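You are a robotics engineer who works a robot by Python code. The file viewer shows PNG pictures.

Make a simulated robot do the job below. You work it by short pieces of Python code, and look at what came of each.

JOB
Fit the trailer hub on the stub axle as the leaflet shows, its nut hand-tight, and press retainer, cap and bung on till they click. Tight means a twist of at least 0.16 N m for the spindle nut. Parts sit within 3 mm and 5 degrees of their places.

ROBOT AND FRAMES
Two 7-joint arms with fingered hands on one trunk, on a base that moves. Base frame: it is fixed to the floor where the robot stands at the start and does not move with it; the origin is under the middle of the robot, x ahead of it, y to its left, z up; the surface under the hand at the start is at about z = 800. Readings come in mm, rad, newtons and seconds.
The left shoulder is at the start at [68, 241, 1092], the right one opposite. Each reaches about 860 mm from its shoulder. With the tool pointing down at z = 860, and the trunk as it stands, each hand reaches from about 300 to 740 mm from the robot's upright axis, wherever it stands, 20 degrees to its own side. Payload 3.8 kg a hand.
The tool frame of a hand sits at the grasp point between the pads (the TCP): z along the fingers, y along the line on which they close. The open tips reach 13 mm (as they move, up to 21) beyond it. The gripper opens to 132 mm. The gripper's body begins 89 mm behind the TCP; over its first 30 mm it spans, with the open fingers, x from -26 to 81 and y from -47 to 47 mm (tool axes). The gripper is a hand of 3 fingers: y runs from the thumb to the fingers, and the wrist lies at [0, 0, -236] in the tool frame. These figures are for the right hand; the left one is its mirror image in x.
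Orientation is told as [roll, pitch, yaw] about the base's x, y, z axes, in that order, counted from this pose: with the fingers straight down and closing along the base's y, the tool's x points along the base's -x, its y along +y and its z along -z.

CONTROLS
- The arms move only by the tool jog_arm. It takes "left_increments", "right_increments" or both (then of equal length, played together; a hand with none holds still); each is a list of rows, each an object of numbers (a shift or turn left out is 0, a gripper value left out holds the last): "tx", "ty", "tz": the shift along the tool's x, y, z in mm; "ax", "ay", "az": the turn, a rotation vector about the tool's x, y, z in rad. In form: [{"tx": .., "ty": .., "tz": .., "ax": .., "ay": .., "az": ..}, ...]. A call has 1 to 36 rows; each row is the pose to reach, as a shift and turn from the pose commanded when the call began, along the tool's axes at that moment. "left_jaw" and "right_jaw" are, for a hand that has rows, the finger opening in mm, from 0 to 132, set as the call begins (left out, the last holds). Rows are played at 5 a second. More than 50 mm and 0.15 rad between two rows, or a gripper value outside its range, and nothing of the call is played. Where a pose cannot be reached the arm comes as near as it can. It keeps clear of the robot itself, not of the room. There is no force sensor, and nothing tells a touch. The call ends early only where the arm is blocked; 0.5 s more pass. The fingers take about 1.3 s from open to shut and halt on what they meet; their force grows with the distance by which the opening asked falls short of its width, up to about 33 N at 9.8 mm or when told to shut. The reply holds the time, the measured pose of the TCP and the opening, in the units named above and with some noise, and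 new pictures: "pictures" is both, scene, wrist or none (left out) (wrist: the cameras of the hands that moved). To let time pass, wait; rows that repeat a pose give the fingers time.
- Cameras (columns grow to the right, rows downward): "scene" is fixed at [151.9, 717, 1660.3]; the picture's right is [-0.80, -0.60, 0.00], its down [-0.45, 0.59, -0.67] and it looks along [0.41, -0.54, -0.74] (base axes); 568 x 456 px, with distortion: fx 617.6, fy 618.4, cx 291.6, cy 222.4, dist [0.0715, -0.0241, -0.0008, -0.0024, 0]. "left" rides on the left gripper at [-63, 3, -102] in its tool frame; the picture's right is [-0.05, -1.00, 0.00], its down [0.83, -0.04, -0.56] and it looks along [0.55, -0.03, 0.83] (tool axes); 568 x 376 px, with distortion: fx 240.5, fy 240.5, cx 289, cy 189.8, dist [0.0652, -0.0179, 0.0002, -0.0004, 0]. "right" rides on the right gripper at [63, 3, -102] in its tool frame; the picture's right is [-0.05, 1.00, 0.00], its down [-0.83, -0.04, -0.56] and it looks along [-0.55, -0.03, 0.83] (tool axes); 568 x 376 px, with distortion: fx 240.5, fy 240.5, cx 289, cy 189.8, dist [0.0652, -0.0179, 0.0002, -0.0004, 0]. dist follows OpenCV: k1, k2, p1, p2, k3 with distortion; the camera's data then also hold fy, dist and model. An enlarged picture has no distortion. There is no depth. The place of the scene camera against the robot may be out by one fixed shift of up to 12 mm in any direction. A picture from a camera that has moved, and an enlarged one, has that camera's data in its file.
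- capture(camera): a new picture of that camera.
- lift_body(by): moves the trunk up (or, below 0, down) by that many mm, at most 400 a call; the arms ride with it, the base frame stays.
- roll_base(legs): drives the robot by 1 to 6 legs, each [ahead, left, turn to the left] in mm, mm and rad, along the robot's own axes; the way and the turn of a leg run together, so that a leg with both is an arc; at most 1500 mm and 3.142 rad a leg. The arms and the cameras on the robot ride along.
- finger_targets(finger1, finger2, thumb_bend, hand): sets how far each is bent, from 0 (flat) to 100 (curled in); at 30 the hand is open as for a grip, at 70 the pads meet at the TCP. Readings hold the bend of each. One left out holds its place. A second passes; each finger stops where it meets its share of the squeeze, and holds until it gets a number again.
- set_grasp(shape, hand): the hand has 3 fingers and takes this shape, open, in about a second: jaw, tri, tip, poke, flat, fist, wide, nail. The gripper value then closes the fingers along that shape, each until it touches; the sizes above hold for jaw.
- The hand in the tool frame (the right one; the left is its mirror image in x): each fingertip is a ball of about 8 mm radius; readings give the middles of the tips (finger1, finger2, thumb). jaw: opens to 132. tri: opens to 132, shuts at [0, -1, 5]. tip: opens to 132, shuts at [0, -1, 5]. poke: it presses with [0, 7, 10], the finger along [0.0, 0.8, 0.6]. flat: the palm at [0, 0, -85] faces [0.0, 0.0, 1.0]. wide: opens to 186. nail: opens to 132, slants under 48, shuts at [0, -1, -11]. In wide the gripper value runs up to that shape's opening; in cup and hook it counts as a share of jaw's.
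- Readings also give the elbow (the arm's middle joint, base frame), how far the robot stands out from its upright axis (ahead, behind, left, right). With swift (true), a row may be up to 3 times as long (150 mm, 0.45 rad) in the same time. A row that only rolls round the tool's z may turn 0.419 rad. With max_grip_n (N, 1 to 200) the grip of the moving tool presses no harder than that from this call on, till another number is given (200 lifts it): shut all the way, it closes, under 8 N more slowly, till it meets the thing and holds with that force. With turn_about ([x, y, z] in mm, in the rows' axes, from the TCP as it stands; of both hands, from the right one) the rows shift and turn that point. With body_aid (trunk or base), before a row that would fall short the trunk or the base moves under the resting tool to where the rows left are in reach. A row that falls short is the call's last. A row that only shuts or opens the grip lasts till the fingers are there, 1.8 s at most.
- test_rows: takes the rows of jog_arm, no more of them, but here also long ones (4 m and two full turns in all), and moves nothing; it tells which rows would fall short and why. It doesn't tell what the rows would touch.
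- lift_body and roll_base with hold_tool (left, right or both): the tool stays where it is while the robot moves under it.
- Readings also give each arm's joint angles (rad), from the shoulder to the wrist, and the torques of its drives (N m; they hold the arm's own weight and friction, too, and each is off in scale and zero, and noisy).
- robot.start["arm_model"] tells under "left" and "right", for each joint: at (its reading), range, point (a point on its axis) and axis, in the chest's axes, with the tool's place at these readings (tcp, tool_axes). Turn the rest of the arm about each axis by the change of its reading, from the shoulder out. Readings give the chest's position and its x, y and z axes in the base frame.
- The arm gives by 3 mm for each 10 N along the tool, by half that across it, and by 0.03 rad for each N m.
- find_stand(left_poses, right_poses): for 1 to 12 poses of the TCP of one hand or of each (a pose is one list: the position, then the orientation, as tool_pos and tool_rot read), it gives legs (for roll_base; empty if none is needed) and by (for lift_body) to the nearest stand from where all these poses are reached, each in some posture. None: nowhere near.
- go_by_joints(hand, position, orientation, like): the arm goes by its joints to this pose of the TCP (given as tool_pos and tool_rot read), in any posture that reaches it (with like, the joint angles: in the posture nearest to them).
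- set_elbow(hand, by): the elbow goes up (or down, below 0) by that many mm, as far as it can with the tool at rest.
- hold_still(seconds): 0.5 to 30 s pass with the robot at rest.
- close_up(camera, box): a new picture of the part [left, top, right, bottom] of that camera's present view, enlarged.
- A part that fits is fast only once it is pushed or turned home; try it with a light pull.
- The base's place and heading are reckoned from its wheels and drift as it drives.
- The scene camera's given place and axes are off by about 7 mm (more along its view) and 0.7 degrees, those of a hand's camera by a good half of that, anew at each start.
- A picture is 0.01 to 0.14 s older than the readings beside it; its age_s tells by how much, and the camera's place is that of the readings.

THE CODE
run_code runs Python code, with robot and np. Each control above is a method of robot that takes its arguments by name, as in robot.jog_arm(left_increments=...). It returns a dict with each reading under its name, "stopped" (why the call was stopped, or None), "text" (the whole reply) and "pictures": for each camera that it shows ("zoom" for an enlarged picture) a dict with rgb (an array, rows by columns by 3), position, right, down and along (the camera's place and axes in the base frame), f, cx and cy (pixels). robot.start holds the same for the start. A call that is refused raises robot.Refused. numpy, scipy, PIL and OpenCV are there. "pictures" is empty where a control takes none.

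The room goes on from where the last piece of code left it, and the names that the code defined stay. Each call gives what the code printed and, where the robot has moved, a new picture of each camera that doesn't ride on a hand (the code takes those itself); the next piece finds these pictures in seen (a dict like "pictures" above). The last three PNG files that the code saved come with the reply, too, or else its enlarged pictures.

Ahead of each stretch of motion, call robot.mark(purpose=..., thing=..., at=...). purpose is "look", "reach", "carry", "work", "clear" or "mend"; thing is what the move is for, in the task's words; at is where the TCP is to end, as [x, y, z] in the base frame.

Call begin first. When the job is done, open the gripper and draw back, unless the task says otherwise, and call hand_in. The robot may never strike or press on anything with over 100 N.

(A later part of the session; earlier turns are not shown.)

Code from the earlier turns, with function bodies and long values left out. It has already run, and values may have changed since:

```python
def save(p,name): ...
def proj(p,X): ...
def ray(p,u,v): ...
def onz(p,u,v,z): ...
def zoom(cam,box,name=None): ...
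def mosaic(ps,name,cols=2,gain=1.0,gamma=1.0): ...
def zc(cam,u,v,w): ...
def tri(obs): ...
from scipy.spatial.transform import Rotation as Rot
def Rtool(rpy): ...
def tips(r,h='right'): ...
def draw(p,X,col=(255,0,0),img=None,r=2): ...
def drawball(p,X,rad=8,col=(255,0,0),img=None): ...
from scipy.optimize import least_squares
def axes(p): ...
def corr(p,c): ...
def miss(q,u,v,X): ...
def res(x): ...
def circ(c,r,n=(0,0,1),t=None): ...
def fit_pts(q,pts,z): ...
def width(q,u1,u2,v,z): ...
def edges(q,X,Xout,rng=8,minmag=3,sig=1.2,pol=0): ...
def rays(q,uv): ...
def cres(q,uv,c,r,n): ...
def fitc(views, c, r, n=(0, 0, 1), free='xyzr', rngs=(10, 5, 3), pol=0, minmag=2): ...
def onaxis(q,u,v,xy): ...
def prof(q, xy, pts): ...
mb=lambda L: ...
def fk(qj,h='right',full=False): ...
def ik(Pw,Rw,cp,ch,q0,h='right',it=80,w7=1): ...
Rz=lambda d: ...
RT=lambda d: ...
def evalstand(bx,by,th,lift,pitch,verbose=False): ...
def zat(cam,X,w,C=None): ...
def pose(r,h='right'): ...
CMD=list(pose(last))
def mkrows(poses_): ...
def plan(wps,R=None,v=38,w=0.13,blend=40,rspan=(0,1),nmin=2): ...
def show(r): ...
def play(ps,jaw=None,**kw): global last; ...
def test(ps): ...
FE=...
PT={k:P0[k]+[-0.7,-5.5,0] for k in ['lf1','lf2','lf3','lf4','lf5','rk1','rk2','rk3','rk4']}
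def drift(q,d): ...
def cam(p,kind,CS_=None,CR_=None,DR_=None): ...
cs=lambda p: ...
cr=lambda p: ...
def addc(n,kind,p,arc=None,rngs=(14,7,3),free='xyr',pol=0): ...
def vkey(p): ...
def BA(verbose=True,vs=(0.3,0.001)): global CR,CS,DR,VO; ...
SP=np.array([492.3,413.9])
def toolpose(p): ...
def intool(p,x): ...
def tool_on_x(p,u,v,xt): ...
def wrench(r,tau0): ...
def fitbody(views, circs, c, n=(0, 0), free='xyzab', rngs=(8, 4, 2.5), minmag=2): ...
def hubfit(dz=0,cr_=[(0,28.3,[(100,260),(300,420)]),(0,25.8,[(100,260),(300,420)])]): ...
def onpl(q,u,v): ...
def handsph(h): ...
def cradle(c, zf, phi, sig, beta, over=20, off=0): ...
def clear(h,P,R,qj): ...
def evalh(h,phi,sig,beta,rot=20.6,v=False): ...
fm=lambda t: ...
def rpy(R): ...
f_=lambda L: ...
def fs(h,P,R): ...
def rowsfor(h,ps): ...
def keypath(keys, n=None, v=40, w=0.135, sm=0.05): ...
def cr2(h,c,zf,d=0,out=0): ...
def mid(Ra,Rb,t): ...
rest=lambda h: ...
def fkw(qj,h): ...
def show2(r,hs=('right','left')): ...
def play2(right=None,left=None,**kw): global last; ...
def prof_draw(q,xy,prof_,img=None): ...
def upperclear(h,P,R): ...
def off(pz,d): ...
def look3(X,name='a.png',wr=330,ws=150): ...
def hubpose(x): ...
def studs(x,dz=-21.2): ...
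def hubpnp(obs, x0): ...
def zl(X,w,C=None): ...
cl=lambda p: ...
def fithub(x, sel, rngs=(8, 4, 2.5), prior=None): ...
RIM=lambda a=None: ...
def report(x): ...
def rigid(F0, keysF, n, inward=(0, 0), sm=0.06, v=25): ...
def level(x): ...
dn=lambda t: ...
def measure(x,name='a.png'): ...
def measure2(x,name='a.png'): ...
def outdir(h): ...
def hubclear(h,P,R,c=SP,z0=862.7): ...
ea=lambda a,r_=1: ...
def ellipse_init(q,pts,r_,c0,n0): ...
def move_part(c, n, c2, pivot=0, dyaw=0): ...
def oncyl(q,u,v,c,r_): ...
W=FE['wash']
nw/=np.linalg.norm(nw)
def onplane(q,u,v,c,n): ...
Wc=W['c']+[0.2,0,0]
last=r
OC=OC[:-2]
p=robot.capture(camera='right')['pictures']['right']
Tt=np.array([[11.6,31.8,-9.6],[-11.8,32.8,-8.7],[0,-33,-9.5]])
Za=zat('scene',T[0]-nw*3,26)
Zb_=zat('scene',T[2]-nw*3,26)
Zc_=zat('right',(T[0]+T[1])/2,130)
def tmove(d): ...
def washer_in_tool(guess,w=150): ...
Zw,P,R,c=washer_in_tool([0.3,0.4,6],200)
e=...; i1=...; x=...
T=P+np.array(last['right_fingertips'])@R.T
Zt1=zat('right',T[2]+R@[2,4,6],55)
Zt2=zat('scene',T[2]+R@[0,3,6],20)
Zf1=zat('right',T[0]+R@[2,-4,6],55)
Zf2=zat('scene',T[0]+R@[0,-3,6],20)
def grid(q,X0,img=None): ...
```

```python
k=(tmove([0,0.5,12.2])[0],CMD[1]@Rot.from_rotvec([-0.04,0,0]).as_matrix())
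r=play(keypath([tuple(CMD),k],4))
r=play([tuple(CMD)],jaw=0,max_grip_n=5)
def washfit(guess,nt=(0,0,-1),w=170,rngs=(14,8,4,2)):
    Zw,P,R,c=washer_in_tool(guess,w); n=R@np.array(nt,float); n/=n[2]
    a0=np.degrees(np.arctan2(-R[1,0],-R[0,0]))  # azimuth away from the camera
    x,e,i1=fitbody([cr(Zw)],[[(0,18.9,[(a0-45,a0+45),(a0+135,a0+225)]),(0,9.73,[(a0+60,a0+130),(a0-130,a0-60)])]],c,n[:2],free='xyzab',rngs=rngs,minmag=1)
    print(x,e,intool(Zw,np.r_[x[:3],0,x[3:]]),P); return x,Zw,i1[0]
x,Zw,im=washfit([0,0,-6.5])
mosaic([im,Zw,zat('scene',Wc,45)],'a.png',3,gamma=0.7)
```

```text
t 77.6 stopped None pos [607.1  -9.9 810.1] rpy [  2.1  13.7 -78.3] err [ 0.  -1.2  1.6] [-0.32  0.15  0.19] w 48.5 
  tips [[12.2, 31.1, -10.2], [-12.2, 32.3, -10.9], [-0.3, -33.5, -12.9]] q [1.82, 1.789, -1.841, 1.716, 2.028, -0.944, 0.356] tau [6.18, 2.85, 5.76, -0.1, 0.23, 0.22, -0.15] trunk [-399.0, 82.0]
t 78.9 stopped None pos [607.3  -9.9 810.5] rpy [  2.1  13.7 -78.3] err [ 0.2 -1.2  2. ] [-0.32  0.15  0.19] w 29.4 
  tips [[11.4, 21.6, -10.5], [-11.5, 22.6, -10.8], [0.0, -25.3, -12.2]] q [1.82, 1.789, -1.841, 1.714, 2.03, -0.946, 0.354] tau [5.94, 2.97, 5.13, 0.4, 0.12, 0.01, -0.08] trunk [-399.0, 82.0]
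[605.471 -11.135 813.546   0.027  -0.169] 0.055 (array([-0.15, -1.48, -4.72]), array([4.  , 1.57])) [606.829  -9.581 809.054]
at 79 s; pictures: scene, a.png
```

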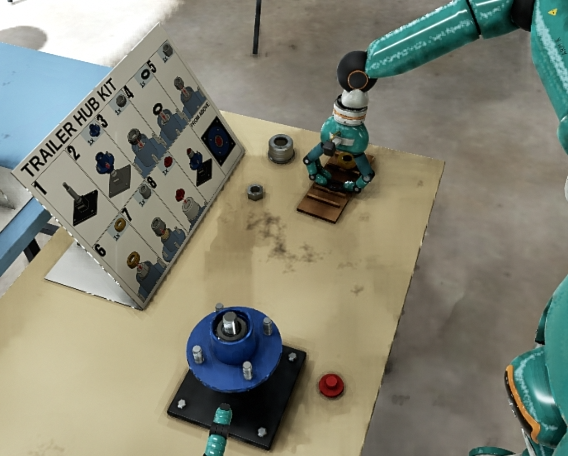

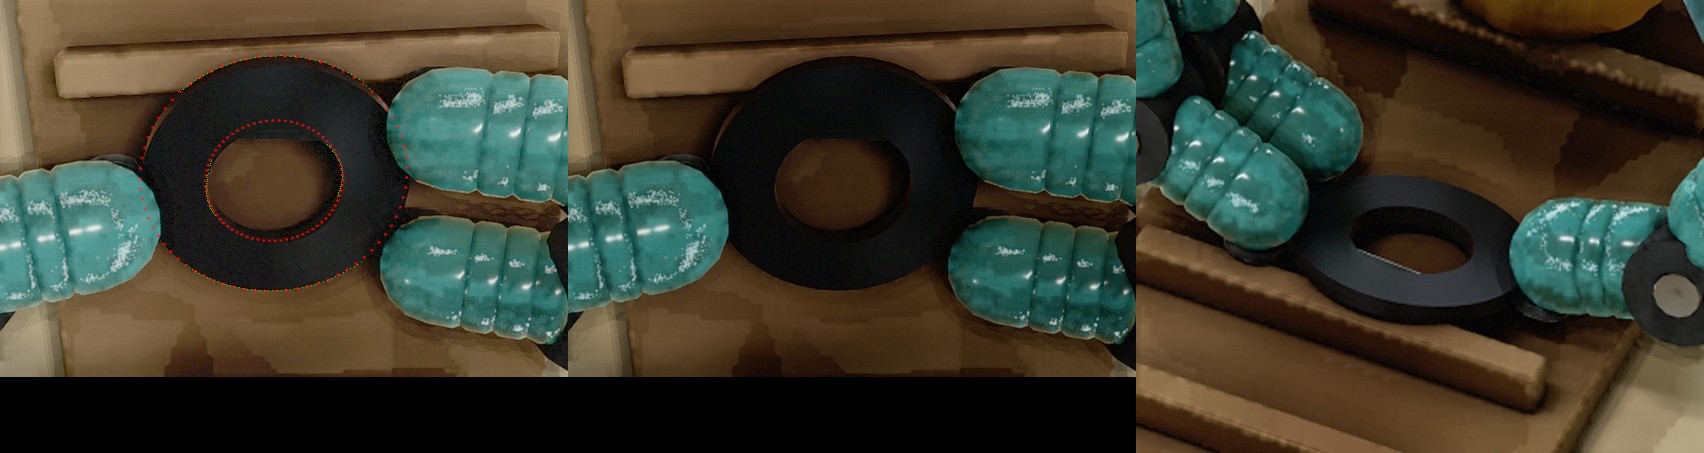

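```python
robot.mark(purpose='carry',thing='washer',at=[492.3,413.9,965])
r=play([tmove([0,0,-d]) for d in (4,11,19,27,33)])
def washfit(guess,nt=(0,0,-1),w=150,rngs=(14,8,4,2),th=3.1):
    Zw,P,R,c=washer_in_tool(guess,w); n=R@np.array(nt,float); n/=n[2]
    a0=np.degrees(np.arctan2(-R[1,0],-R[0,0]))  # azimuth away from the camera
    x,e,i1=fitbody([cr(Zw)],[[(0,18.9,[(a0-50,a0+45)]),(-th,18.9,[(a0+130,a0+225)]),(-th,9.73,[(a0-70,a0+70)]),(0,9.73,[(a0+110,a0+135),(a0-135,a0-110)])]],c,n[:2],free='xyzab',rngs=rngs,minmag=1)
    print(x,e,intool(Zw,np.r_[x[:3],0,x[3:]]),P); return x,Zw,i1[0]
x,Zw,im=washfit([0,-1.2,-6])
mosaic([im,Zw,zat('scene',x[:3],45)],'a.png',3,gamma=0.7)
```

```text
t 80.2 stopped None pos [606.7 -16.1 841.2] rpy [  2.2  13.8 -78.2] err [-0.7  0.6  0.7] [-0.18  0.07  0.27] w 28.5 
  tips [[11.4, 21.6, -10.5], [-11.5, 22.6, -10.8], [0.3, -25.3, -12.1]] q [1.854, 1.841, -1.794, 1.721, 2.033, -1.037, 0.349] tau [6.19, 2.5, 5.47, -0.04, 0.33, 0.0, -0.12] trunk [-399.0, 82.0]
[606.101 -19.615 845.873   0.026  -0.263] 0.028 (array([-0.31, -1.14, -5.51]), array([-0.99,  0.57])) [607.093 -17.777 840.639]
at 80 s; pictures: scene, a.png
```

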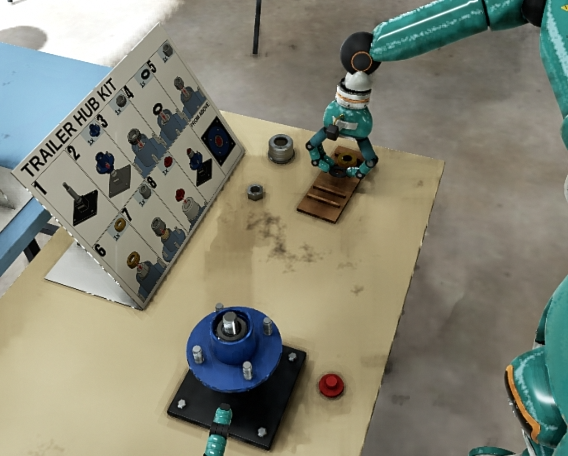

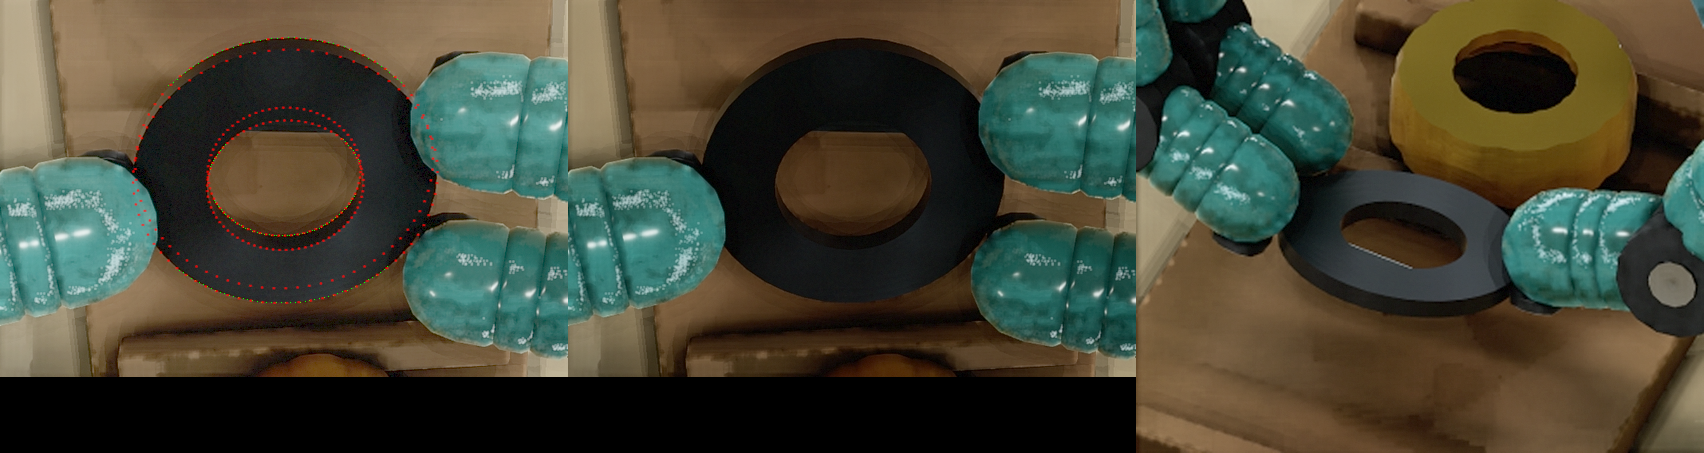

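```python
def flatdir(Zw,x):
    q=cr(Zw); n=np.r_[x[3:5],1]; n/=np.linalg.norm(n); P,R=toolpose(Zw); f0=R[:,0]-n*(R[:,0]@n); f0/=np.linalg.norm(f0)
    for it,rng in enumerate((8,4)):
        t=np.cross(n,f0); X=x[:3]+7.98*f0+np.linspace(-4.3,4.3,30)[:,None]*t
        e=edges(q,X,X+f0,rng,1); Y=np.array([onplane(q,u,v,x[:3],n) for u,v in e])-x[:3]
        k=np.polyfit(Y@t,Y@f0,1); f0=f0-k[0]*t; f0/=np.linalg.norm(f0)
    print('flat dist',k[1].round(2),'in tool',np.degrees(np.arctan2(*(R.T@f0)[1::-1])).round(1),'world az',np.degrees(np.arctan2(f0[1],f0[0])).round(1)%360); return f0
f0=flatdir(Zw,x)
P,R=toolpose(Zw); n=np.r_[x[3:5],1]; n/=np.linalg.norm(n); ct=R.T@(x[:3]-P); nt=R.T@n; ft=R.T@f0
fw=ea(197.3); Rg=np.c_[[0,0,1.],fw,np.cross([0,0,1.],fw)]@np.c_[nt,ft,np.cross(nt,ft)].T
print(np.degrees(rpy(Rg)))
Pg=np.r_[SP,1001]-Rg@ct
K=[tuple(CMD),(np.array([600,20,920.]),mid(CMD[1],Rg,0.15)),(np.array([515,300,1015.]),mid(CMD[1],Rg,0.85)),(Pg+[0,0,14],Rg),(Pg,Rg)]
ps=keypath(K,v=42,w=0.135,sm=0.035); print(len(ps),[p[0].round() for p in ps[-6:]]); test(ps)
r=play(ps)
x,Zw,im=washfit(ct,nt); f0=flatdir(Zw,x)
Zh_=zat('right',np.r_[SP,965],190)
xh,e,i3=fitbody([cr(Zh_)],[[(0,28.3,[(140,260)]),(0,25.8,[(140,260)]),(-49.5,64.6,[(90,150),(250,310)])]],np.r_[SP+[-1,1],961],free='xyz',rngs=(10,5,2)); print('hub by right',xh,e)
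mosaic([im,i3[0],zat('scene',np.r_[SP,990],60),zl(np.r_[SP,990],100)],'a.png',2,gamma=0.8)
```

```text
flat dist 8.11 in tool 5.2 world az 96.4
[ 0.57  -0.994 22.473]
17 [array([ 521.,  280., 1008.]), array([ 513.,  312., 1013.]), array([ 505.,  351., 1013.]), array([ 497.,  388., 1010.]), array([ 493.,  408., 1002.]), array([492., 415., 995.])]
every row is in reach
right fingertips at the last pose, as now bent (base frame): [[472.0, 430.0, 1006.0], [494.0, 439.0, 1007.0], [501.0, 391.0, 1007.0]]
t 84.0 stopped None pos [492.2 415.7 994.5] rpy [ 0.5 -0.9 22.6] err [ 0.6  0.8 -1. ] [-0.13  0.03  0.1 ] w 28.4 
  tips [[11.4, 21.6, -10.5], [-11.5, 22.6, -10.8], [0.3, -25.3, -12.1]] q [2.276, 0.737, -1.508, 1.389, 1.922, -1.541, -0.391] tau [15.67, 4.11, 5.79, 0.15, -0.23, 0.02, -0.03] trunk [-399.0, 82.0]
[491.374 413.938 999.557   0.008  -0.   ] 0.045 (array([-0.3 , -1.09, -5.57]), array([-1.22,  0.33])) [490.736 414.913 993.994]
flat dist 8.19 in tool 4.7 world az 197.8
hub by right [490.289 414.716 961.368   0.      0.   ] 0.041
at 84 s; pictures: scene, a.png
```

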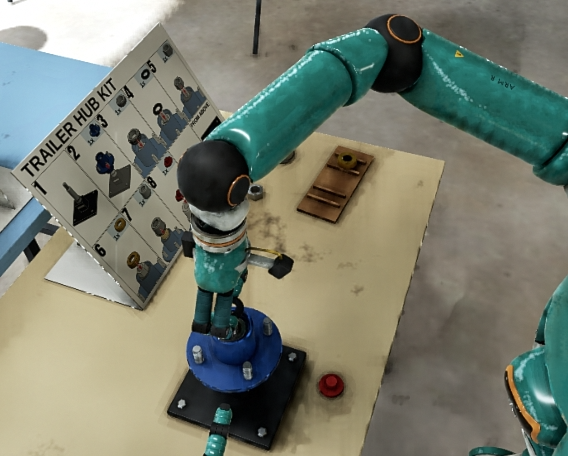

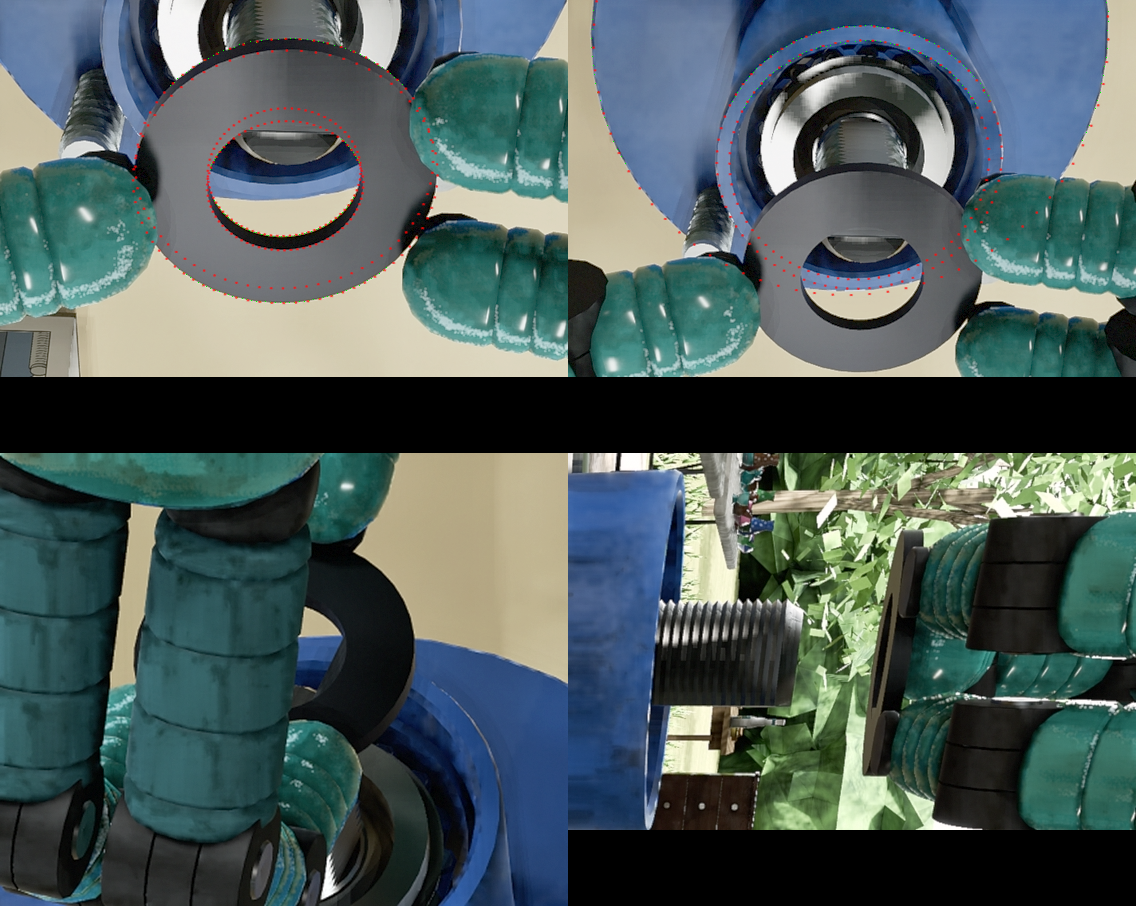

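```python
d=ea(112.5,1.1)+ea(22.5,-0.2)+[0,0,-11.5]
r=play(keypath([tuple(CMD),(CMD[0]+d,Rz(-0.4)@CMD[1])],3))
x,Zw,im=washfit(ct,nt,w=125); f0=flatdir(Zw,x)
Zt_=zat('right',np.r_[SP+[-1.5,0.8],983],70)
xt,e,i2=fitbody([cr(Zt_)],[[(0,7.5,[(-60,105)])]],np.r_[x[:2],982.7],free='xy',rngs=(16,8,4,2)); print('tip',xt,e)
Zh_=zat('right',np.r_[SP,960],190)
xh,e,i3=fitbody([cr(Zh_)],[[(0,28.3,[(140,260)]),(0,25.8,[(140,260)]),(-49.5,64.6,[(90,150),(250,310)])]],np.r_[SP+[-1,1],961],free='xyz',rngs=(10,5,2)); print('hub by right',xh,e)
Zl1=zl(np.r_[SP,982]+ea(200,-3),70)
mosaic([im,i2[0],i3[0],Zl1],'a.png',2,gamma=0.8)
```

```text
t 84.9 stopped None pos [491.7 414.9 982.4] rpy [ 0.7 -0.9 22. ] err [ 0.7 -1.  -1.6] [ 0.08  0.12 -0.07] w 28.7 
  tips [[11.6, 21.0, -11.1], [-11.6, 21.0, -10.7], [0.3, -25.9, -11.2]] q [2.258, 0.737, -1.511, 1.408, 1.908, -1.522, -0.368] tau [16.32, 2.94, 5.62, -0.12, -0.09, 0.01, -0.1] trunk [-399.0, 82.0]
[491.232 412.996 987.865   0.018  -0.034] 0.046 (array([-0.37, -1.74, -5.43]), array([-1.12, -1.59])) [490.293 414.56  982.447]
flat dist 8.06 in tool 2.6 world az 199.3
tip [490.324 412.667 982.7     0.      0.   ] 0.043
hub by right [491.179 414.075 960.499   0.      0.   ] 0.038
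at 85 s; pictures: scene, a.png
```

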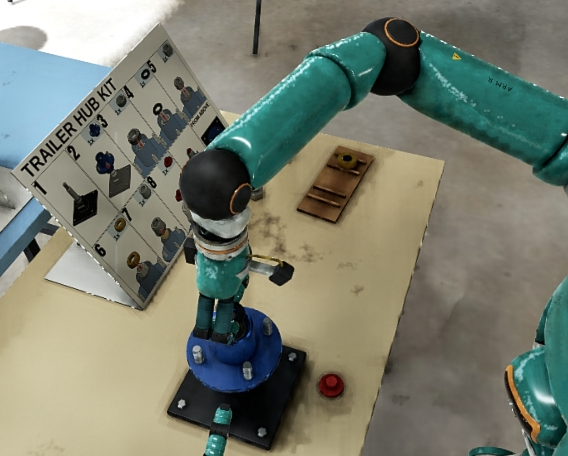

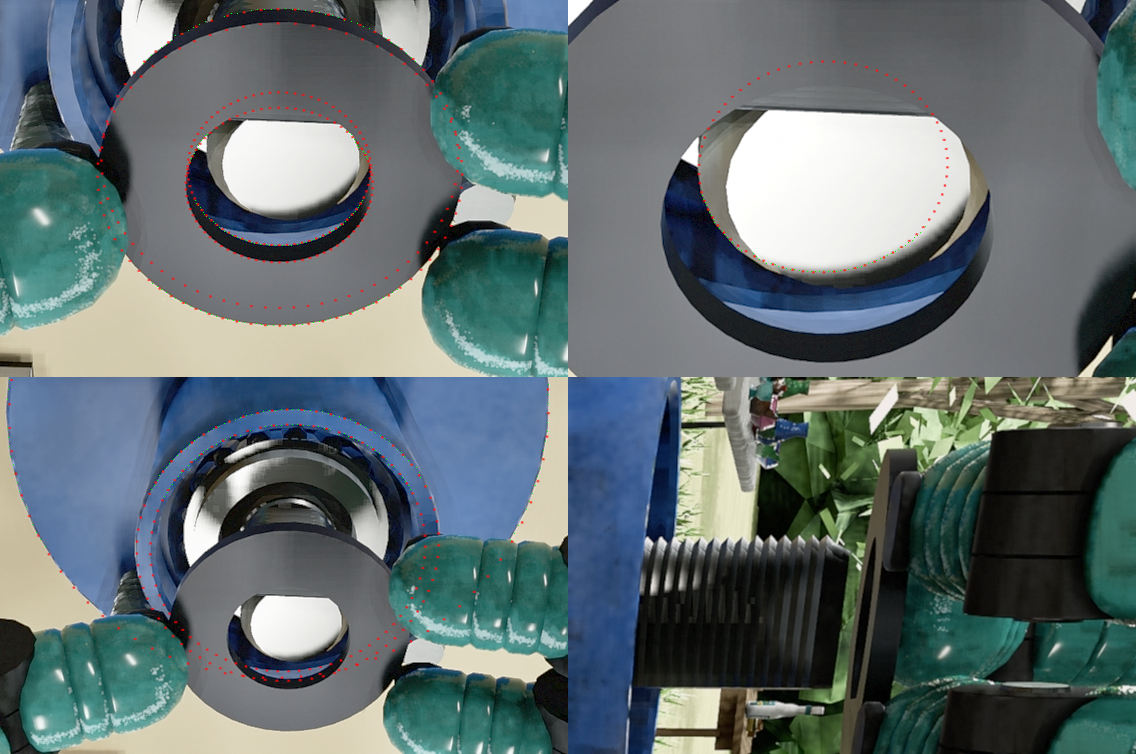

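```python
pts=[(u-568,v) for u,v in [(727,185),(735,145),(757,113),(745,232),(790,268),(850,283),(912,265),(957,222),(971,180),(960,140)]]
q=cr(Zt_)
for z in (981,982,983): print(z,fit_pts(q,pts,z))
xt,e,i2,_=fitc([(q,[(-90,130)])],np.r_[fit_pts(q,pts,982)[0],982],7.5,(0,0,1),'xyr',rngs=(4,2)); print(xt,e)
# left view: lateral offset between washer and spindle
ql=cl(Zl1)
def lat(u,v): 
    X=onaxis(ql,u,v,SP); return np.round([(X[:2]-SP)@ea(200)[:2],X[2]],2)
print('spindle',lat(760-568,537-377),lat(760-568,687-377),'tip',lat(848-568,560-377),lat(836-568,680-377),'washer',lat(888-568,449-377),lat(914-568,449-377),lat(843-568,748-377))
mosaic(i2,'a.png',1)
```

```text
981 (array([491.65, 414.92]), np.float64(7.48), np.float64(0.09))
982 (array([491.07, 414.65]), np.float64(7.4), np.float64(0.09))
983 (array([490.48, 414.38]), np.float64(7.33), np.float64(0.09))
[491.479 414.741 982.      7.443   0.      0.   ] 0.018
spindle [ -5.96 971.14] [ 10.44 973.14] tip [ -3.44 981.38] [  9.58 981.8 ] washer [-14.88 984.15] [-14.83 986.95] [ 17.15 983.62]
at 85 s; pictures: a.png
```

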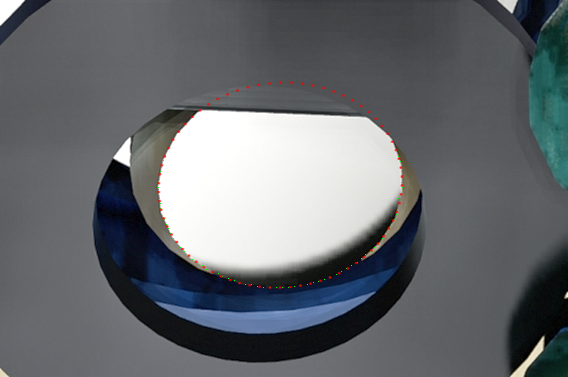

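```python
cw=CMD[0]+CMD[1]@np.array([-0.37,-1.74,-5.43])
k1=move_part(cw,[0.016,-0.030,1],cw+ea(112.5,1.5)+ea(22.5,0.3)+[0,0,-1],dyaw=-2.0)
ps=[k1,off(k1,[0,0,-1.5]),off(k1,[0,0,-4]),off(k1,[0,0,-7]),off(k1,[0,0,-9])]
r=play(ps)
x,Zw,im=washfit([-0.37,-1.74,-5.43],nt,w=125)
Zl1=zl(np.r_[SP,975]+ea(200,3),80)
mosaic([im,Zw,Zl1],'a.png',3,gamma=0.8)
```

```text
t 86.1 stopped None pos [491.2 417.9 971.5] rpy [-1.5 -1.4 20.1] err [ 0.3  0.7 -2.4] [-0.05 -0.21 -0.06] w 28.2 
  tips [[11.6, 21.0, -11.1], [-11.6, 21.0, -10.7], [0.3, -25.9, -11.2]] q [2.255, 0.707, -1.531, 1.395, 1.888, -1.531, -0.326] tau [16.38, 3.5, 5.02, 0.2, 0.08, -0.1, -0.13] trunk [-399.0, 82.0]
[492.348 415.957 976.495  -0.17   -0.058] 0.054 (array([-1.58, -1.43, -3.5 ]), array([ 8.97, -1.27])) [490.475 416.702 972.932]
at 86 s; pictures: scene, a.png
```

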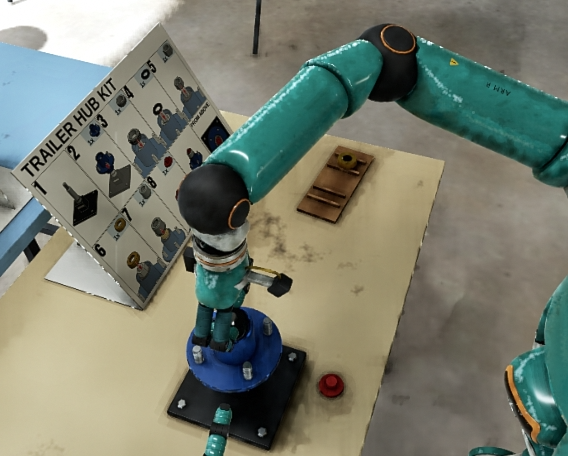

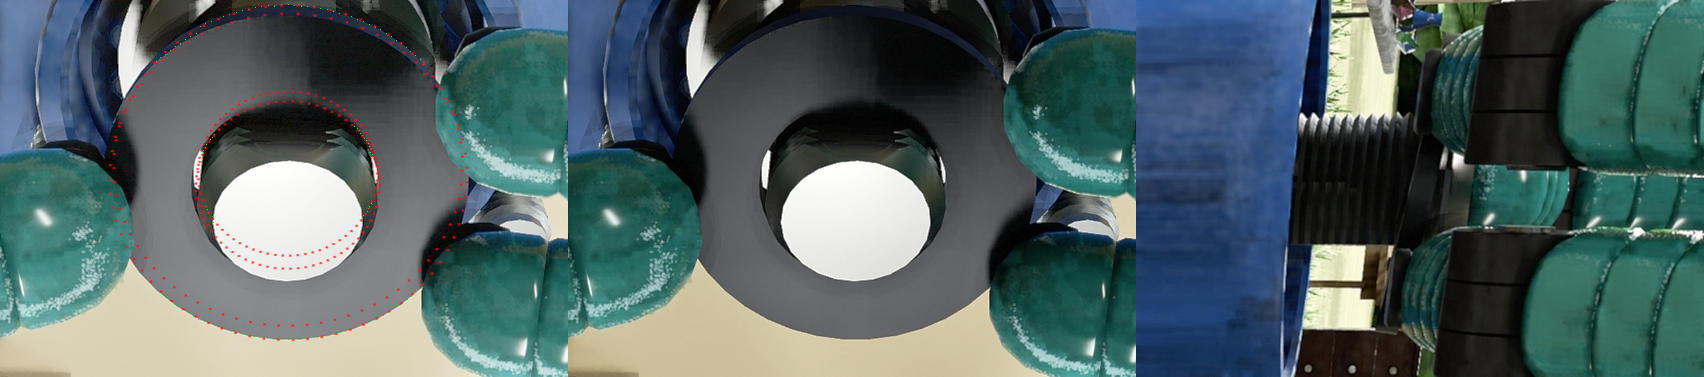

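```python
r=play(keypath([tuple(CMD),off(CMD,[0,0,-10.5])],4))
Zl0=zl(np.r_[SP,965]+ea(200,3),80)
robot.mark(purpose='clear',thing='washer',at=[float(v) for v in CMD[0]+[0,0,45]])
r=play([tuple(CMD)],jaw=46)
Zw=zat('right',np.r_[SP,962],170); Zl1=zl(np.r_[SP,965]+ea(200,3),80)
mosaic([Zl0,Zw,Zl1],'a.png',3,gamma=0.8)
```

```text
t 87.3 stopped None pos [489.6 417.1 962.4] rpy [-1.5 -1.1 20.1] err [-1.3 -0.1 -1. ] [-0.13  0.01 -0.06] w 28.3 
  tips [[11.6, 21.0, -11.1], [-11.6, 21.0, -10.7], [0.3, -25.9, -11.2]] q [2.239, 0.703, -1.534, 1.403, 1.876, -1.517, -0.319] tau [16.25, 3.48, 5.53, -0.08, 0.02, 0.0, -0.06] trunk [-399.0, 82.0]
t 88.4 stopped None pos [489.6 417.1 962.5] rpy [-1.5 -1.3 20.1] err [-1.3 -0.1 -0.9] [-0.07 -0.16 -0.06] w 47.2 
  tips [[12.3, 30.1, -11.3], [-11.9, 29.1, -10.9], [-0.2, -32.8, -10.6]] q [2.239, 0.703, -1.534, 1.403, 1.876, -1.517, -0.319] tau [16.8, 3.64, 5.82, -0.43, -0.04, -0.04, -0.11] trunk [-399.0, 82.0]
at 88 s; pictures: scene, a.png
```

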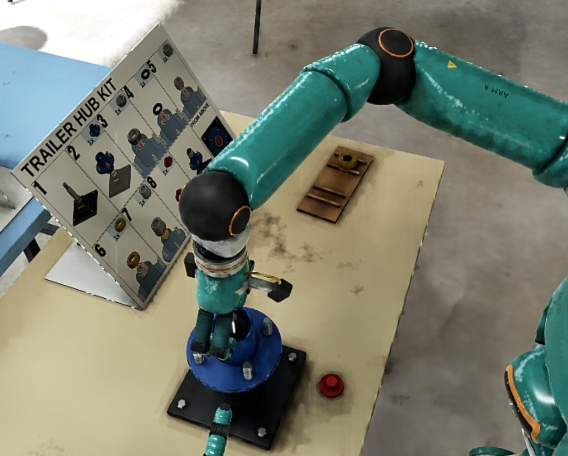

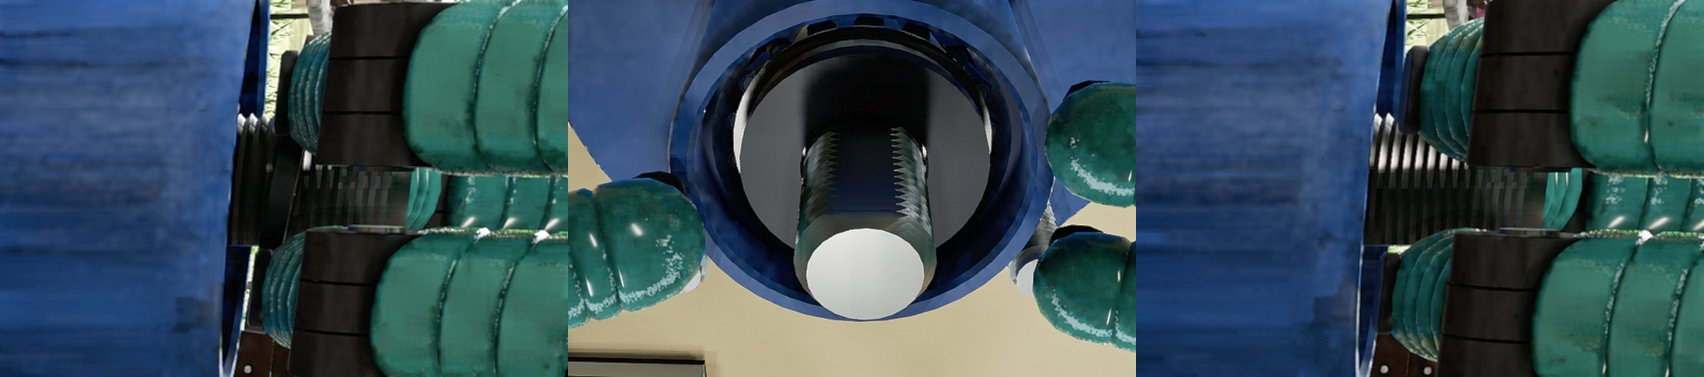

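```python
xh,e,i3=fitbody([cr(Zw)],[[(0,28.3,[(-30,70),(150,250)]),(0,25.8,[(150,250)])]],np.r_[SP+[-1.3,1],961],free='xyz',rngs=(12,6,3,2)); print('hub',xh,e)
xw,e,i4=fitbody([cr(Zw)],[[(0,18.9,[(60,150),(250,340)])]],xh[:3]-[0,0,3],free='xyzab',rngs=(8,4,2),minmag=1); print('washer',xw,e,xw[:3]-xh[:3])
robot.mark(purpose='reach',thing='spindle nut',at=[722.5,89.5,815])
Rn=RT(23); hov=np.array([722.3,89.5,868.])
K=[tuple(CMD),off(CMD,[0,0,42]),(np.array([590,270,1000.]),Rn),(hov+[-8,10,45],Rn),(hov,Rn)]
ps=keypath(K,v=45,sm=0.04); print(len(ps),[p[0].round() for p in ps[:5]])
r=play(ps)
r=robot.set_grasp(shape='jaw',hand='right'); last=r; show(r)
Zn=zat('right',PT['nutc'],90); mosaic(i3+i4+[Zn,robot.capture(camera='right')['pictures']['right']],'a.png',2,gamma=0.8)
```

```text
hub [491.432 415.019 960.502   0.      0.   ] 0.021
washer [491.164 415.421 957.818   0.001   0.006] 0.016 [-0.268  0.401 -2.683]
13 [array([491., 416., 980.]), array([ 499.,  405., 1001.]), array([ 522.,  371., 1004.]), array([ 546.,  335., 1002.]), array([ 571.,  298., 1001.])]
t 91.4 stopped None pos [722.6  88.4 867.2] rpy [-0.2  0.2 22.9] err [ 0.3 -1.1 -0.8] [-0.3   0.12 -0.08] w 43.6 
  tips [[11.6, 31.1, -11.0], [-12.3, 31.2, -11.2], [0.5, -31.4, -10.9]] q [1.869, 1.278, -1.588, 1.14, 1.829, -1.389, -1.278] tau [14.02, 3.92, 5.57, -0.37, -0.18, 0.05, -0.13] trunk [-399.0, 82.0]
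t 92.3 stopped None pos [722.6  88.5 867.4] rpy [-0.2  0.1 22.9] err [ 0.3 -1.  -0.6] [-0.26  0.02 -0.08] w 127.9 
  tips [[11.6, 73.1, 5.6], [-12.0, 73.5, 4.6], [0.0, -73.4, 4.1]] q [1.869, 1.278, -1.588, 1.141, 1.829, -1.389, -1.276] tau [14.19, 4.57, 5.2, -0.19, -0.02, -0.07, -0.13] trunk [-399.0, 82.0]
at 92 s; pictures: scene, a.png
```

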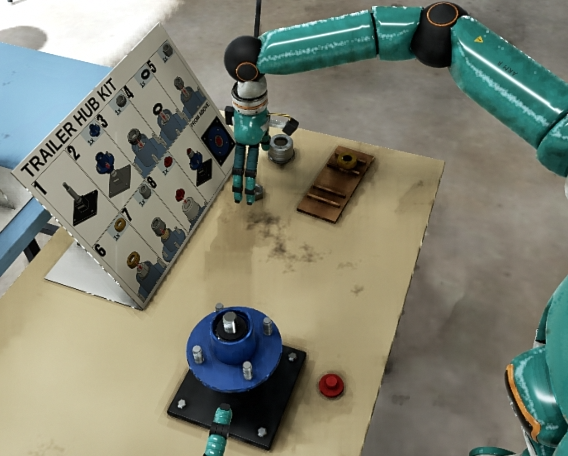

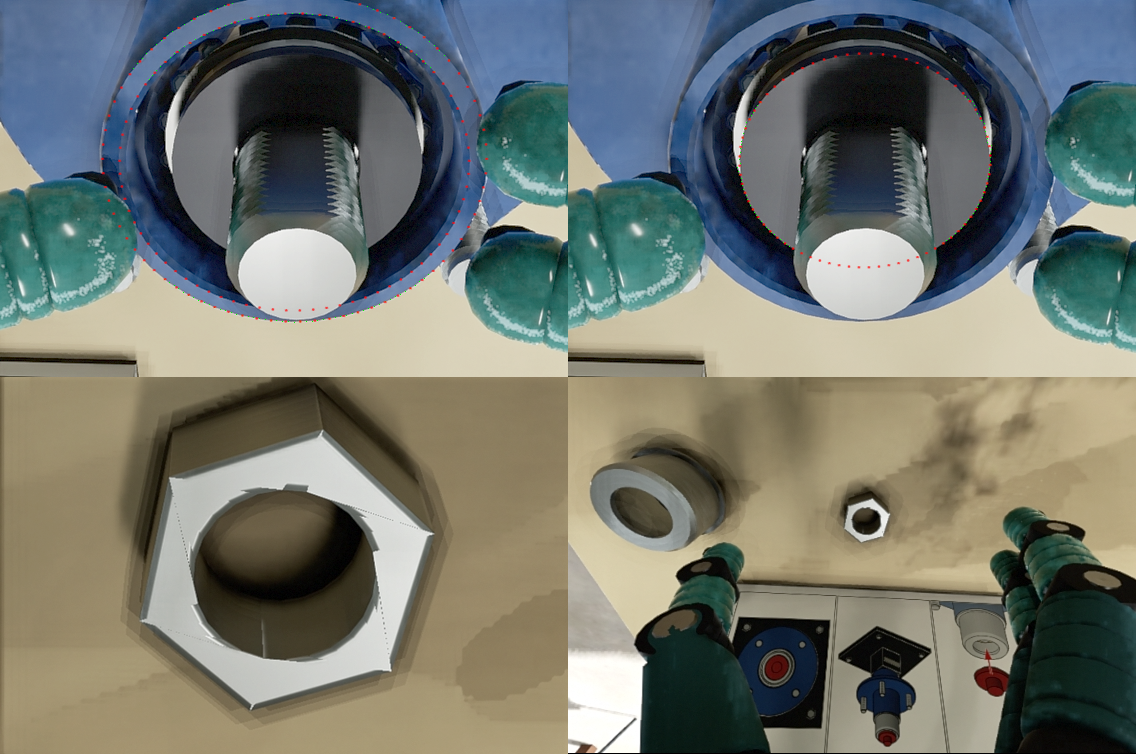

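```python
def hexpts(c,n,ang,R_=16.5): return circ(c,R_,n,np.radians(ang+60*np.arange(6)))
cpts=[(322,431),(433,534),(390,671),(252,709),(141,622),(170,478)]
q=cr(Zn); X=np.array([onz(q,u,v-377,816.0) for u,v in cpts]); c=X.mean(0); print(c,np.linalg.norm(X-c,axis=1),np.degrees(np.arctan2(X[:,1]-c[1],X[:,0]-c[0]))%60,toolpose(Zn)[0])
print(onaxis(q,316,383-377,X[0][:2]))
addc('cap','r',zat('right',FE['cap']['c'],110))
P,R=toolpose(Zn); tgt=CMD[0]+(c-P)+Rn@[0,-1.0,0]+[0,0,-0.8]; print(tgt)
r=play(keypath([tuple(CMD),(tgt,Rn)],7),jaw=50,max_grip_n=20)
Zn=zat('right',c,150); P,R=toolpose(Zn)
x,e,ims,_=fitc([(cr(Zn),None)],c,9.75,(0,0,1),'xy',rngs=(12,6,3)); print(x,e,intool(Zn,x),P)
mosaic(ims+[zat('scene',c,45)],'a.png',2,gamma=0.8)
```

```text
[724.082  90.794 816.   ] [16.233 16.233 16.207 16.07  16.288 16.276] [7.386 7.312 6.879 7.655 7.776 7.114] [721.49   88.781 866.745]
[707.864  88.905 799.597]
cap r [0.96 0.57 0.  ] 14.42 0.014 120
[725.283  90.593 816.455]
t 94.2 stopped None pos [726.1  90.1 817.2] rpy [-0.2  0.1 22.9] err [ 0.8 -0.5  0.7] [-0.26  0.02 -0.08] w 51.7 
  tips [[12.0, 31.8, 4.9], [-12.2, 31.0, 4.4], [0.5, -36.9, 4.2]] q [1.773, 1.229, -1.576, 1.096, 1.813, -1.306, -1.292] tau [14.97, 5.92, 4.91, 0.21, -0.13, -0.05, -0.04] trunk [-399.0, 82.0]
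[724.986  90.293 816.      9.75    0.      0.   ] 0.173 (array([-0.25,  1.77,  0.81]), array([ 0.18, -0.14])) [725.436  88.57  816.811]
at 94 s; pictures: scene, a.png
```

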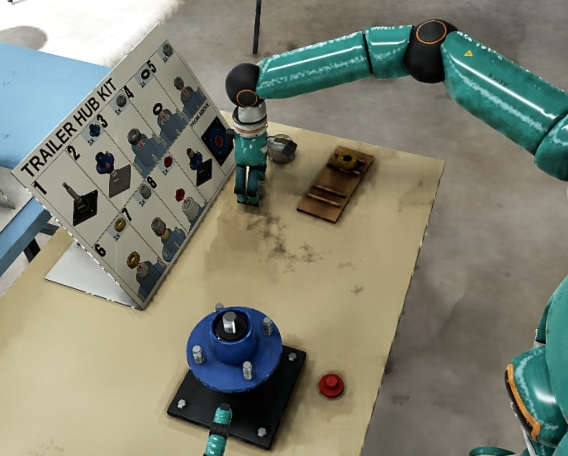

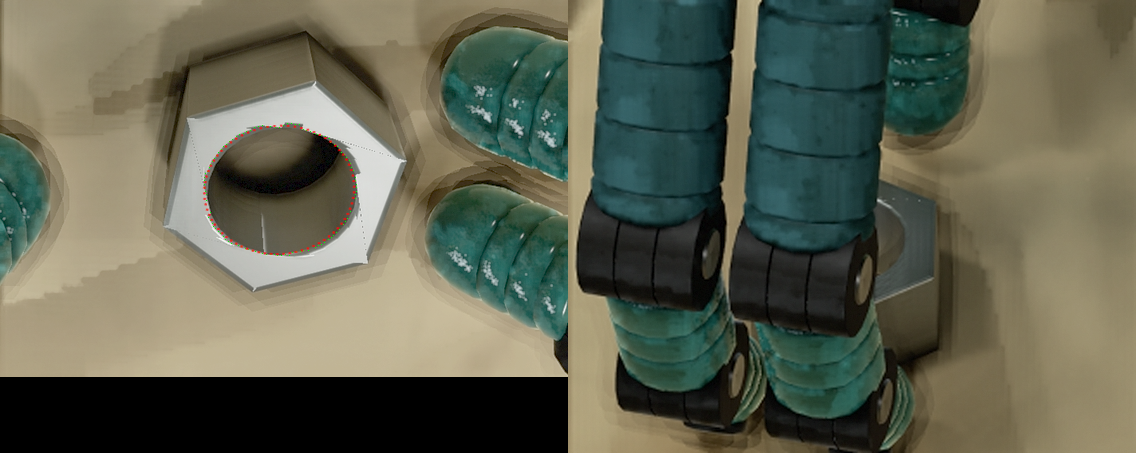

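```python
def nutpnp(q,uv,c0,ang0,free_tilt=True):
    # uv: top corners, any order (matched to nearest model corner)
    H0=proj(q,hexpts(c0,(0,0,1),ang0,16.22)); idx=[int(np.argmin(np.linalg.norm(H0-np.array(p),axis=1))) for p in uv]
    def f(x):
        H_=hexpts(x[:3],(x[3],x[4],1),x[5],16.22); return np.r_[np.concatenate([miss(q,u,v,H_[k]) for (u,v),k in zip(uv,idx)]),x[3:5]*(0.01 if free_tilt else 100)]
    s=least_squares(f,np.r_[c0,0,0,ang0],x_scale=[1,1,1,.03,.03,1]); return s.x,np.abs(s.fun).max().round(2)
x,e=nutpnp(cr(Zn),[(315,81),(406,161),(366,264),(254,291),(163,226),(187,117)],x[:3],7.3,False); print(x,e,intool(Zn,np.r_[x[:3],0,x[3:5]]))
r=play([off(CMD,Rn@[0,0.7,1.2]),off(CMD,Rn@[0,0.7,2.2])])
r=play([tuple(CMD)],jaw=0,max_grip_n=20)
Zn=zat('right',x[:3],130); mosaic([Zn,zat('scene',c,45)],'a.png',2,gamma=0.8); print(toolpose(Zn)[0])
```

```text
[724.557  90.488 817.011   0.     -0.      7.141] 0.21 (array([ 0.07,  2.11, -0.2 ]), array([ 0.18, -0.14]))
t 95.0 stopped None pos [725.7  89.1 816.3] rpy [-0.2  0.1 22.9] err [ 0.7 -2.1  2. ] [-0.26  0.02 -0.08] w 50.2 
  tips [[11.8, 33.2, 5.1], [-11.4, 31.8, 5.7], [1.5, -33.7, 4.9]] q [1.77, 1.227, -1.576, 1.1, 1.812, -1.302, -1.288] tau [14.06, 5.06, 5.03, -0.31, -0.09, 0.0, -0.17] trunk [-399.0, 82.0]
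t 96.7 stopped None pos [725.8  89.  816. ] rpy [-0.2  0.1 22.9] err [ 0.8 -2.2  1.7] [-0.26  0.02 -0.08] w 23.5 
  tips [[11.6, 14.9, 4.7], [-12.4, 17.6, 4.8], [0.4, -20.8, 3.0]] q [1.77, 1.227, -1.576, 1.1, 1.81, -1.302, -1.288] tau [14.04, 5.64, 4.78, -0.06, -0.04, -0.05, -0.12] trunk [-399.0, 82.0]
[724.827  90.072 814.29 ]
at 97 s; pictures: scene, a.png
```

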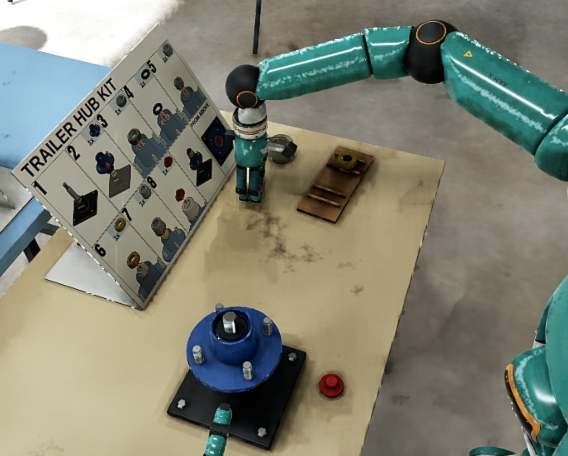

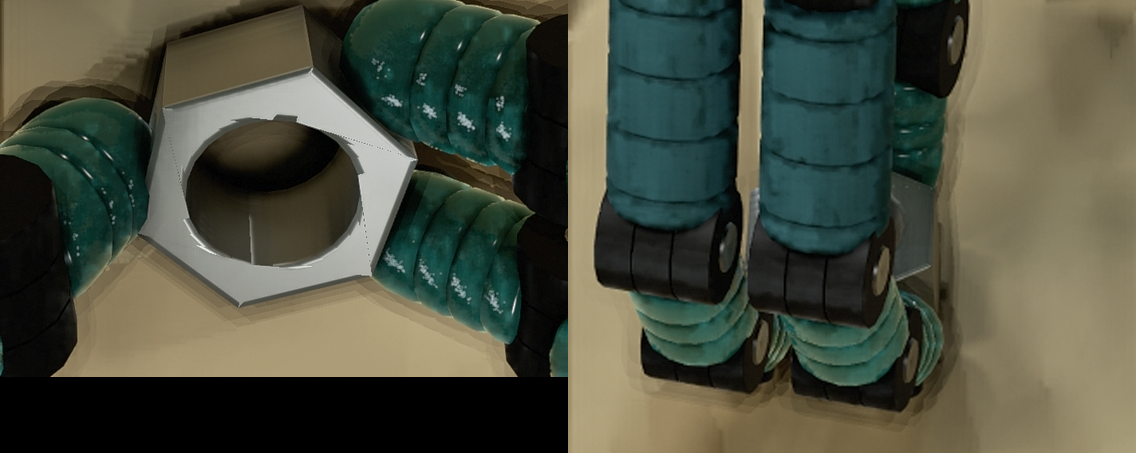

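```python
x,e=nutpnp(cr(Zn),[(312,67),(417,159),(371,277),(240,306),(139,235),(165,107)],x[:3],7.3); print(x,e,intool(Zn,np.r_[x[:3],0,x[3:5]]))
NT=intool(Zn,np.r_[x[:3],0,x[3:5]])[0]; NA=x[5]-23
robot.mark(purpose='carry',thing='spindle nut',at=[492.3,413.9,995])
r=play(plan([CMD[0]+[-4,3,45]],v=16))
def nutfit(ct,ang_t,w=130,rngs=(12,6,3),side=True):
    p=robot.capture(camera='right')['pictures']['right']; P,R=toolpose(p); c=P+R@ct; Zn=zat('right',c,w); q=cr(Zn)
    yaw=np.degrees(np.arctan2(-R[1,0],-R[0,0])); x=np.r_[c,0,0,ang_t+yaw]
    return q,Zn,x,fithex(q,x,rngs)
def fithex(q,x,rngs=(12,6,3),free=(0,1,2,3,4,5),sides=range(6)):
    x=np.array(x,float); free=list(free)
    def segs(x):
        H_=hexpts(x[:3],(x[3],x[4],1),x[5],16.0); return [(H_[k],H_[(k+1)%6]) for k in sides]
    for rng in rngs:
        E=[]
        for a,b in segs(x):
            X=a+np.linspace(.15,.85,20)[:,None]*(b-a); E.append(edges(q,X,X+0.05*(X-x[:3]),rng,2))
        def f(y):
            z=x.copy(); z[free]=y; o=[]
            for (a,b),e in zip(segs(z),E):
                if len(e): m=np.cross(a-q['position'],b-a); m/=np.linalg.norm(m); o.append(rays(q,e)@m*np.linalg.norm(a-q['position']))
            return np.concatenate(o)
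        s=least_squares(f,x[free],loss='cauchy',f_scale=0.15,x_scale=np.array([1,1,1,.03,.03,1])[free]); x[free]=s.x
    im=np.ascontiguousarray((255*(q['rgb']/255.)**0.7).astype(np.uint8))
    for a,b in segs(x): im=draw(q,a+np.linspace(0,1,15)[:,None]*(b-a),(255,0,0),im,0.6)
    return x,round(float(np.median(np.abs(s.fun))),3),im
q,Zn,x0,(x,e,im)=nutfit(NT,NA); print(x,e,intool(Zn,np.r_[x[:3],0,x[3:5]]))
mosaic([im,Zn],'a.png',2,gamma=0.9)
```

```text
[726.796  90.152 815.561  -0.016   0.006   6.475] 0.31 (array([-1.84, -0.69, -1.28]), array([0.89, 0.61]))
t 98.4 stopped None pos [720.3  92.9 860.8] rpy [-0.2  0.1 22.9] err [-0.7 -1.3  1.5] [-0.26  0.02 -0.08] w 22.7 
  tips [[12.2, 15.1, 4.9], [-11.9, 18.4, 5.8], [0.4, -20.8, 3.0]] q [1.873, 1.271, -1.599, 1.148, 1.831, -1.375, -1.264] tau [14.46, 4.58, 5.29, 0.05, -0.09, -0.18, -0.05] trunk [-399.0, 82.0]
[722.939  93.923 860.699  -0.048   0.049   5.628] 0.028 (array([-2.79, -0.22, -0.34]), array([1.69, 3.4 ]))
at 98 s; pictures: scene, a.png
```

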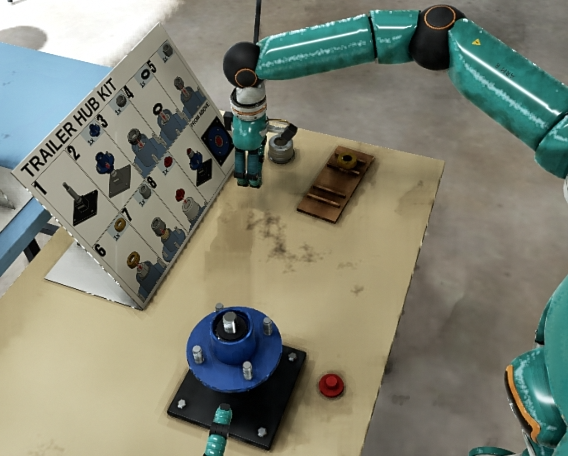

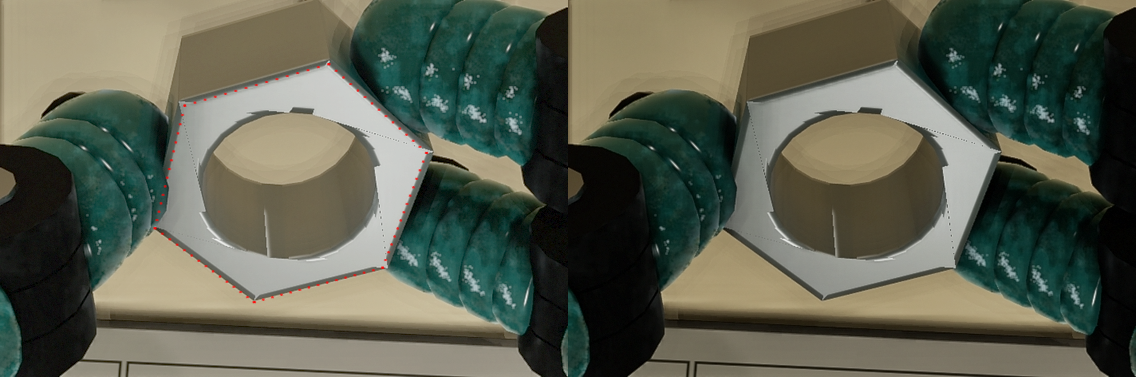

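```python
x,e=nutpnp(q,[(328,60),(432,152),(387,268),(255,300),(155,230),(180,101)],x[:3],6); print(x,e,intool(Zn,np.r_[x[:3],0,x[3:5]]))
NT=intool(Zn,np.r_[x[:3],0,x[3:5]])[0]; NA=x[5]-23
Rg=RT(158); Pg=np.r_[SP+[-0.8,0.8],1012]-Rg@NT
K=[tuple(CMD),(np.array([680,150,960.]),RT(50)),(np.array([530,350,1025.]),RT(135)),(Pg+[0,0,10],Rg),(Pg,Rg)]
ps=keypath(K,v=42,w=0.14,sm=0.035); print(len(ps),[p[0].round() for p in ps[-6:]])
def spin(center,ang,dz=0,n=None,step=22):
    # rows that turn the tool about the vertical through center by ang degrees
    n=n or max(2,int(np.ceil(abs(ang)/step+1.2)))
    sp=np.minimum(1,np.minimum((np.arange(n)+1)/1.8,(n-np.arange(n))/1.8)); s=np.cumsum(sp)/sp.sum()
    c=np.r_[center[:2],0]; return [(c+Rz(ang*t)@(CMD[0]-c)+[0,0,dz*t],Rz(ang*t)@CMD[1]) for t in s]
test(ps+[(Pg-[0,0,20],RT(a)) for a in (158,80,0,-80,-150,-165)])
Pl,Rl=pose(last,'left'); print('left tips',Pl+np.array(last['left_fingertips'])@Rl.T-np.r_[SP,0])
```

```text
[722.127  93.693 861.863  -0.02    0.026   6.656] 0.33 (array([-1.95, -0.12, -1.5 ]), array([0.68, 1.57]))
19 [array([ 542.,  334., 1020.]), array([ 529.,  353., 1023.]), array([ 516.,  375., 1023.]), array([ 503.,  397., 1021.]), array([ 496.,  409., 1015.]), array([ 493.,  414., 1010.])]
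right hand would fall short: row 25 (row 25: joint 7 at its end (1 is at the shoulder); short by 0.0 mm and 0.349 rad; another posture of the arm reaches the last pose; with body_aid the robot looks for a place from which the rows are in reach)
right fingertips at the last pose, as now bent (base frame): [[508.0, 402.0, 985.0], [486.0, 393.0, 985.0], [487.0, 433.0, 987.0]]
left tips [[ -94.497  167.669  880.653]
 [-114.844  156.251  876.743]
 [ -96.778  116.616 1020.254]]
at 98 s; pictures: scene
```

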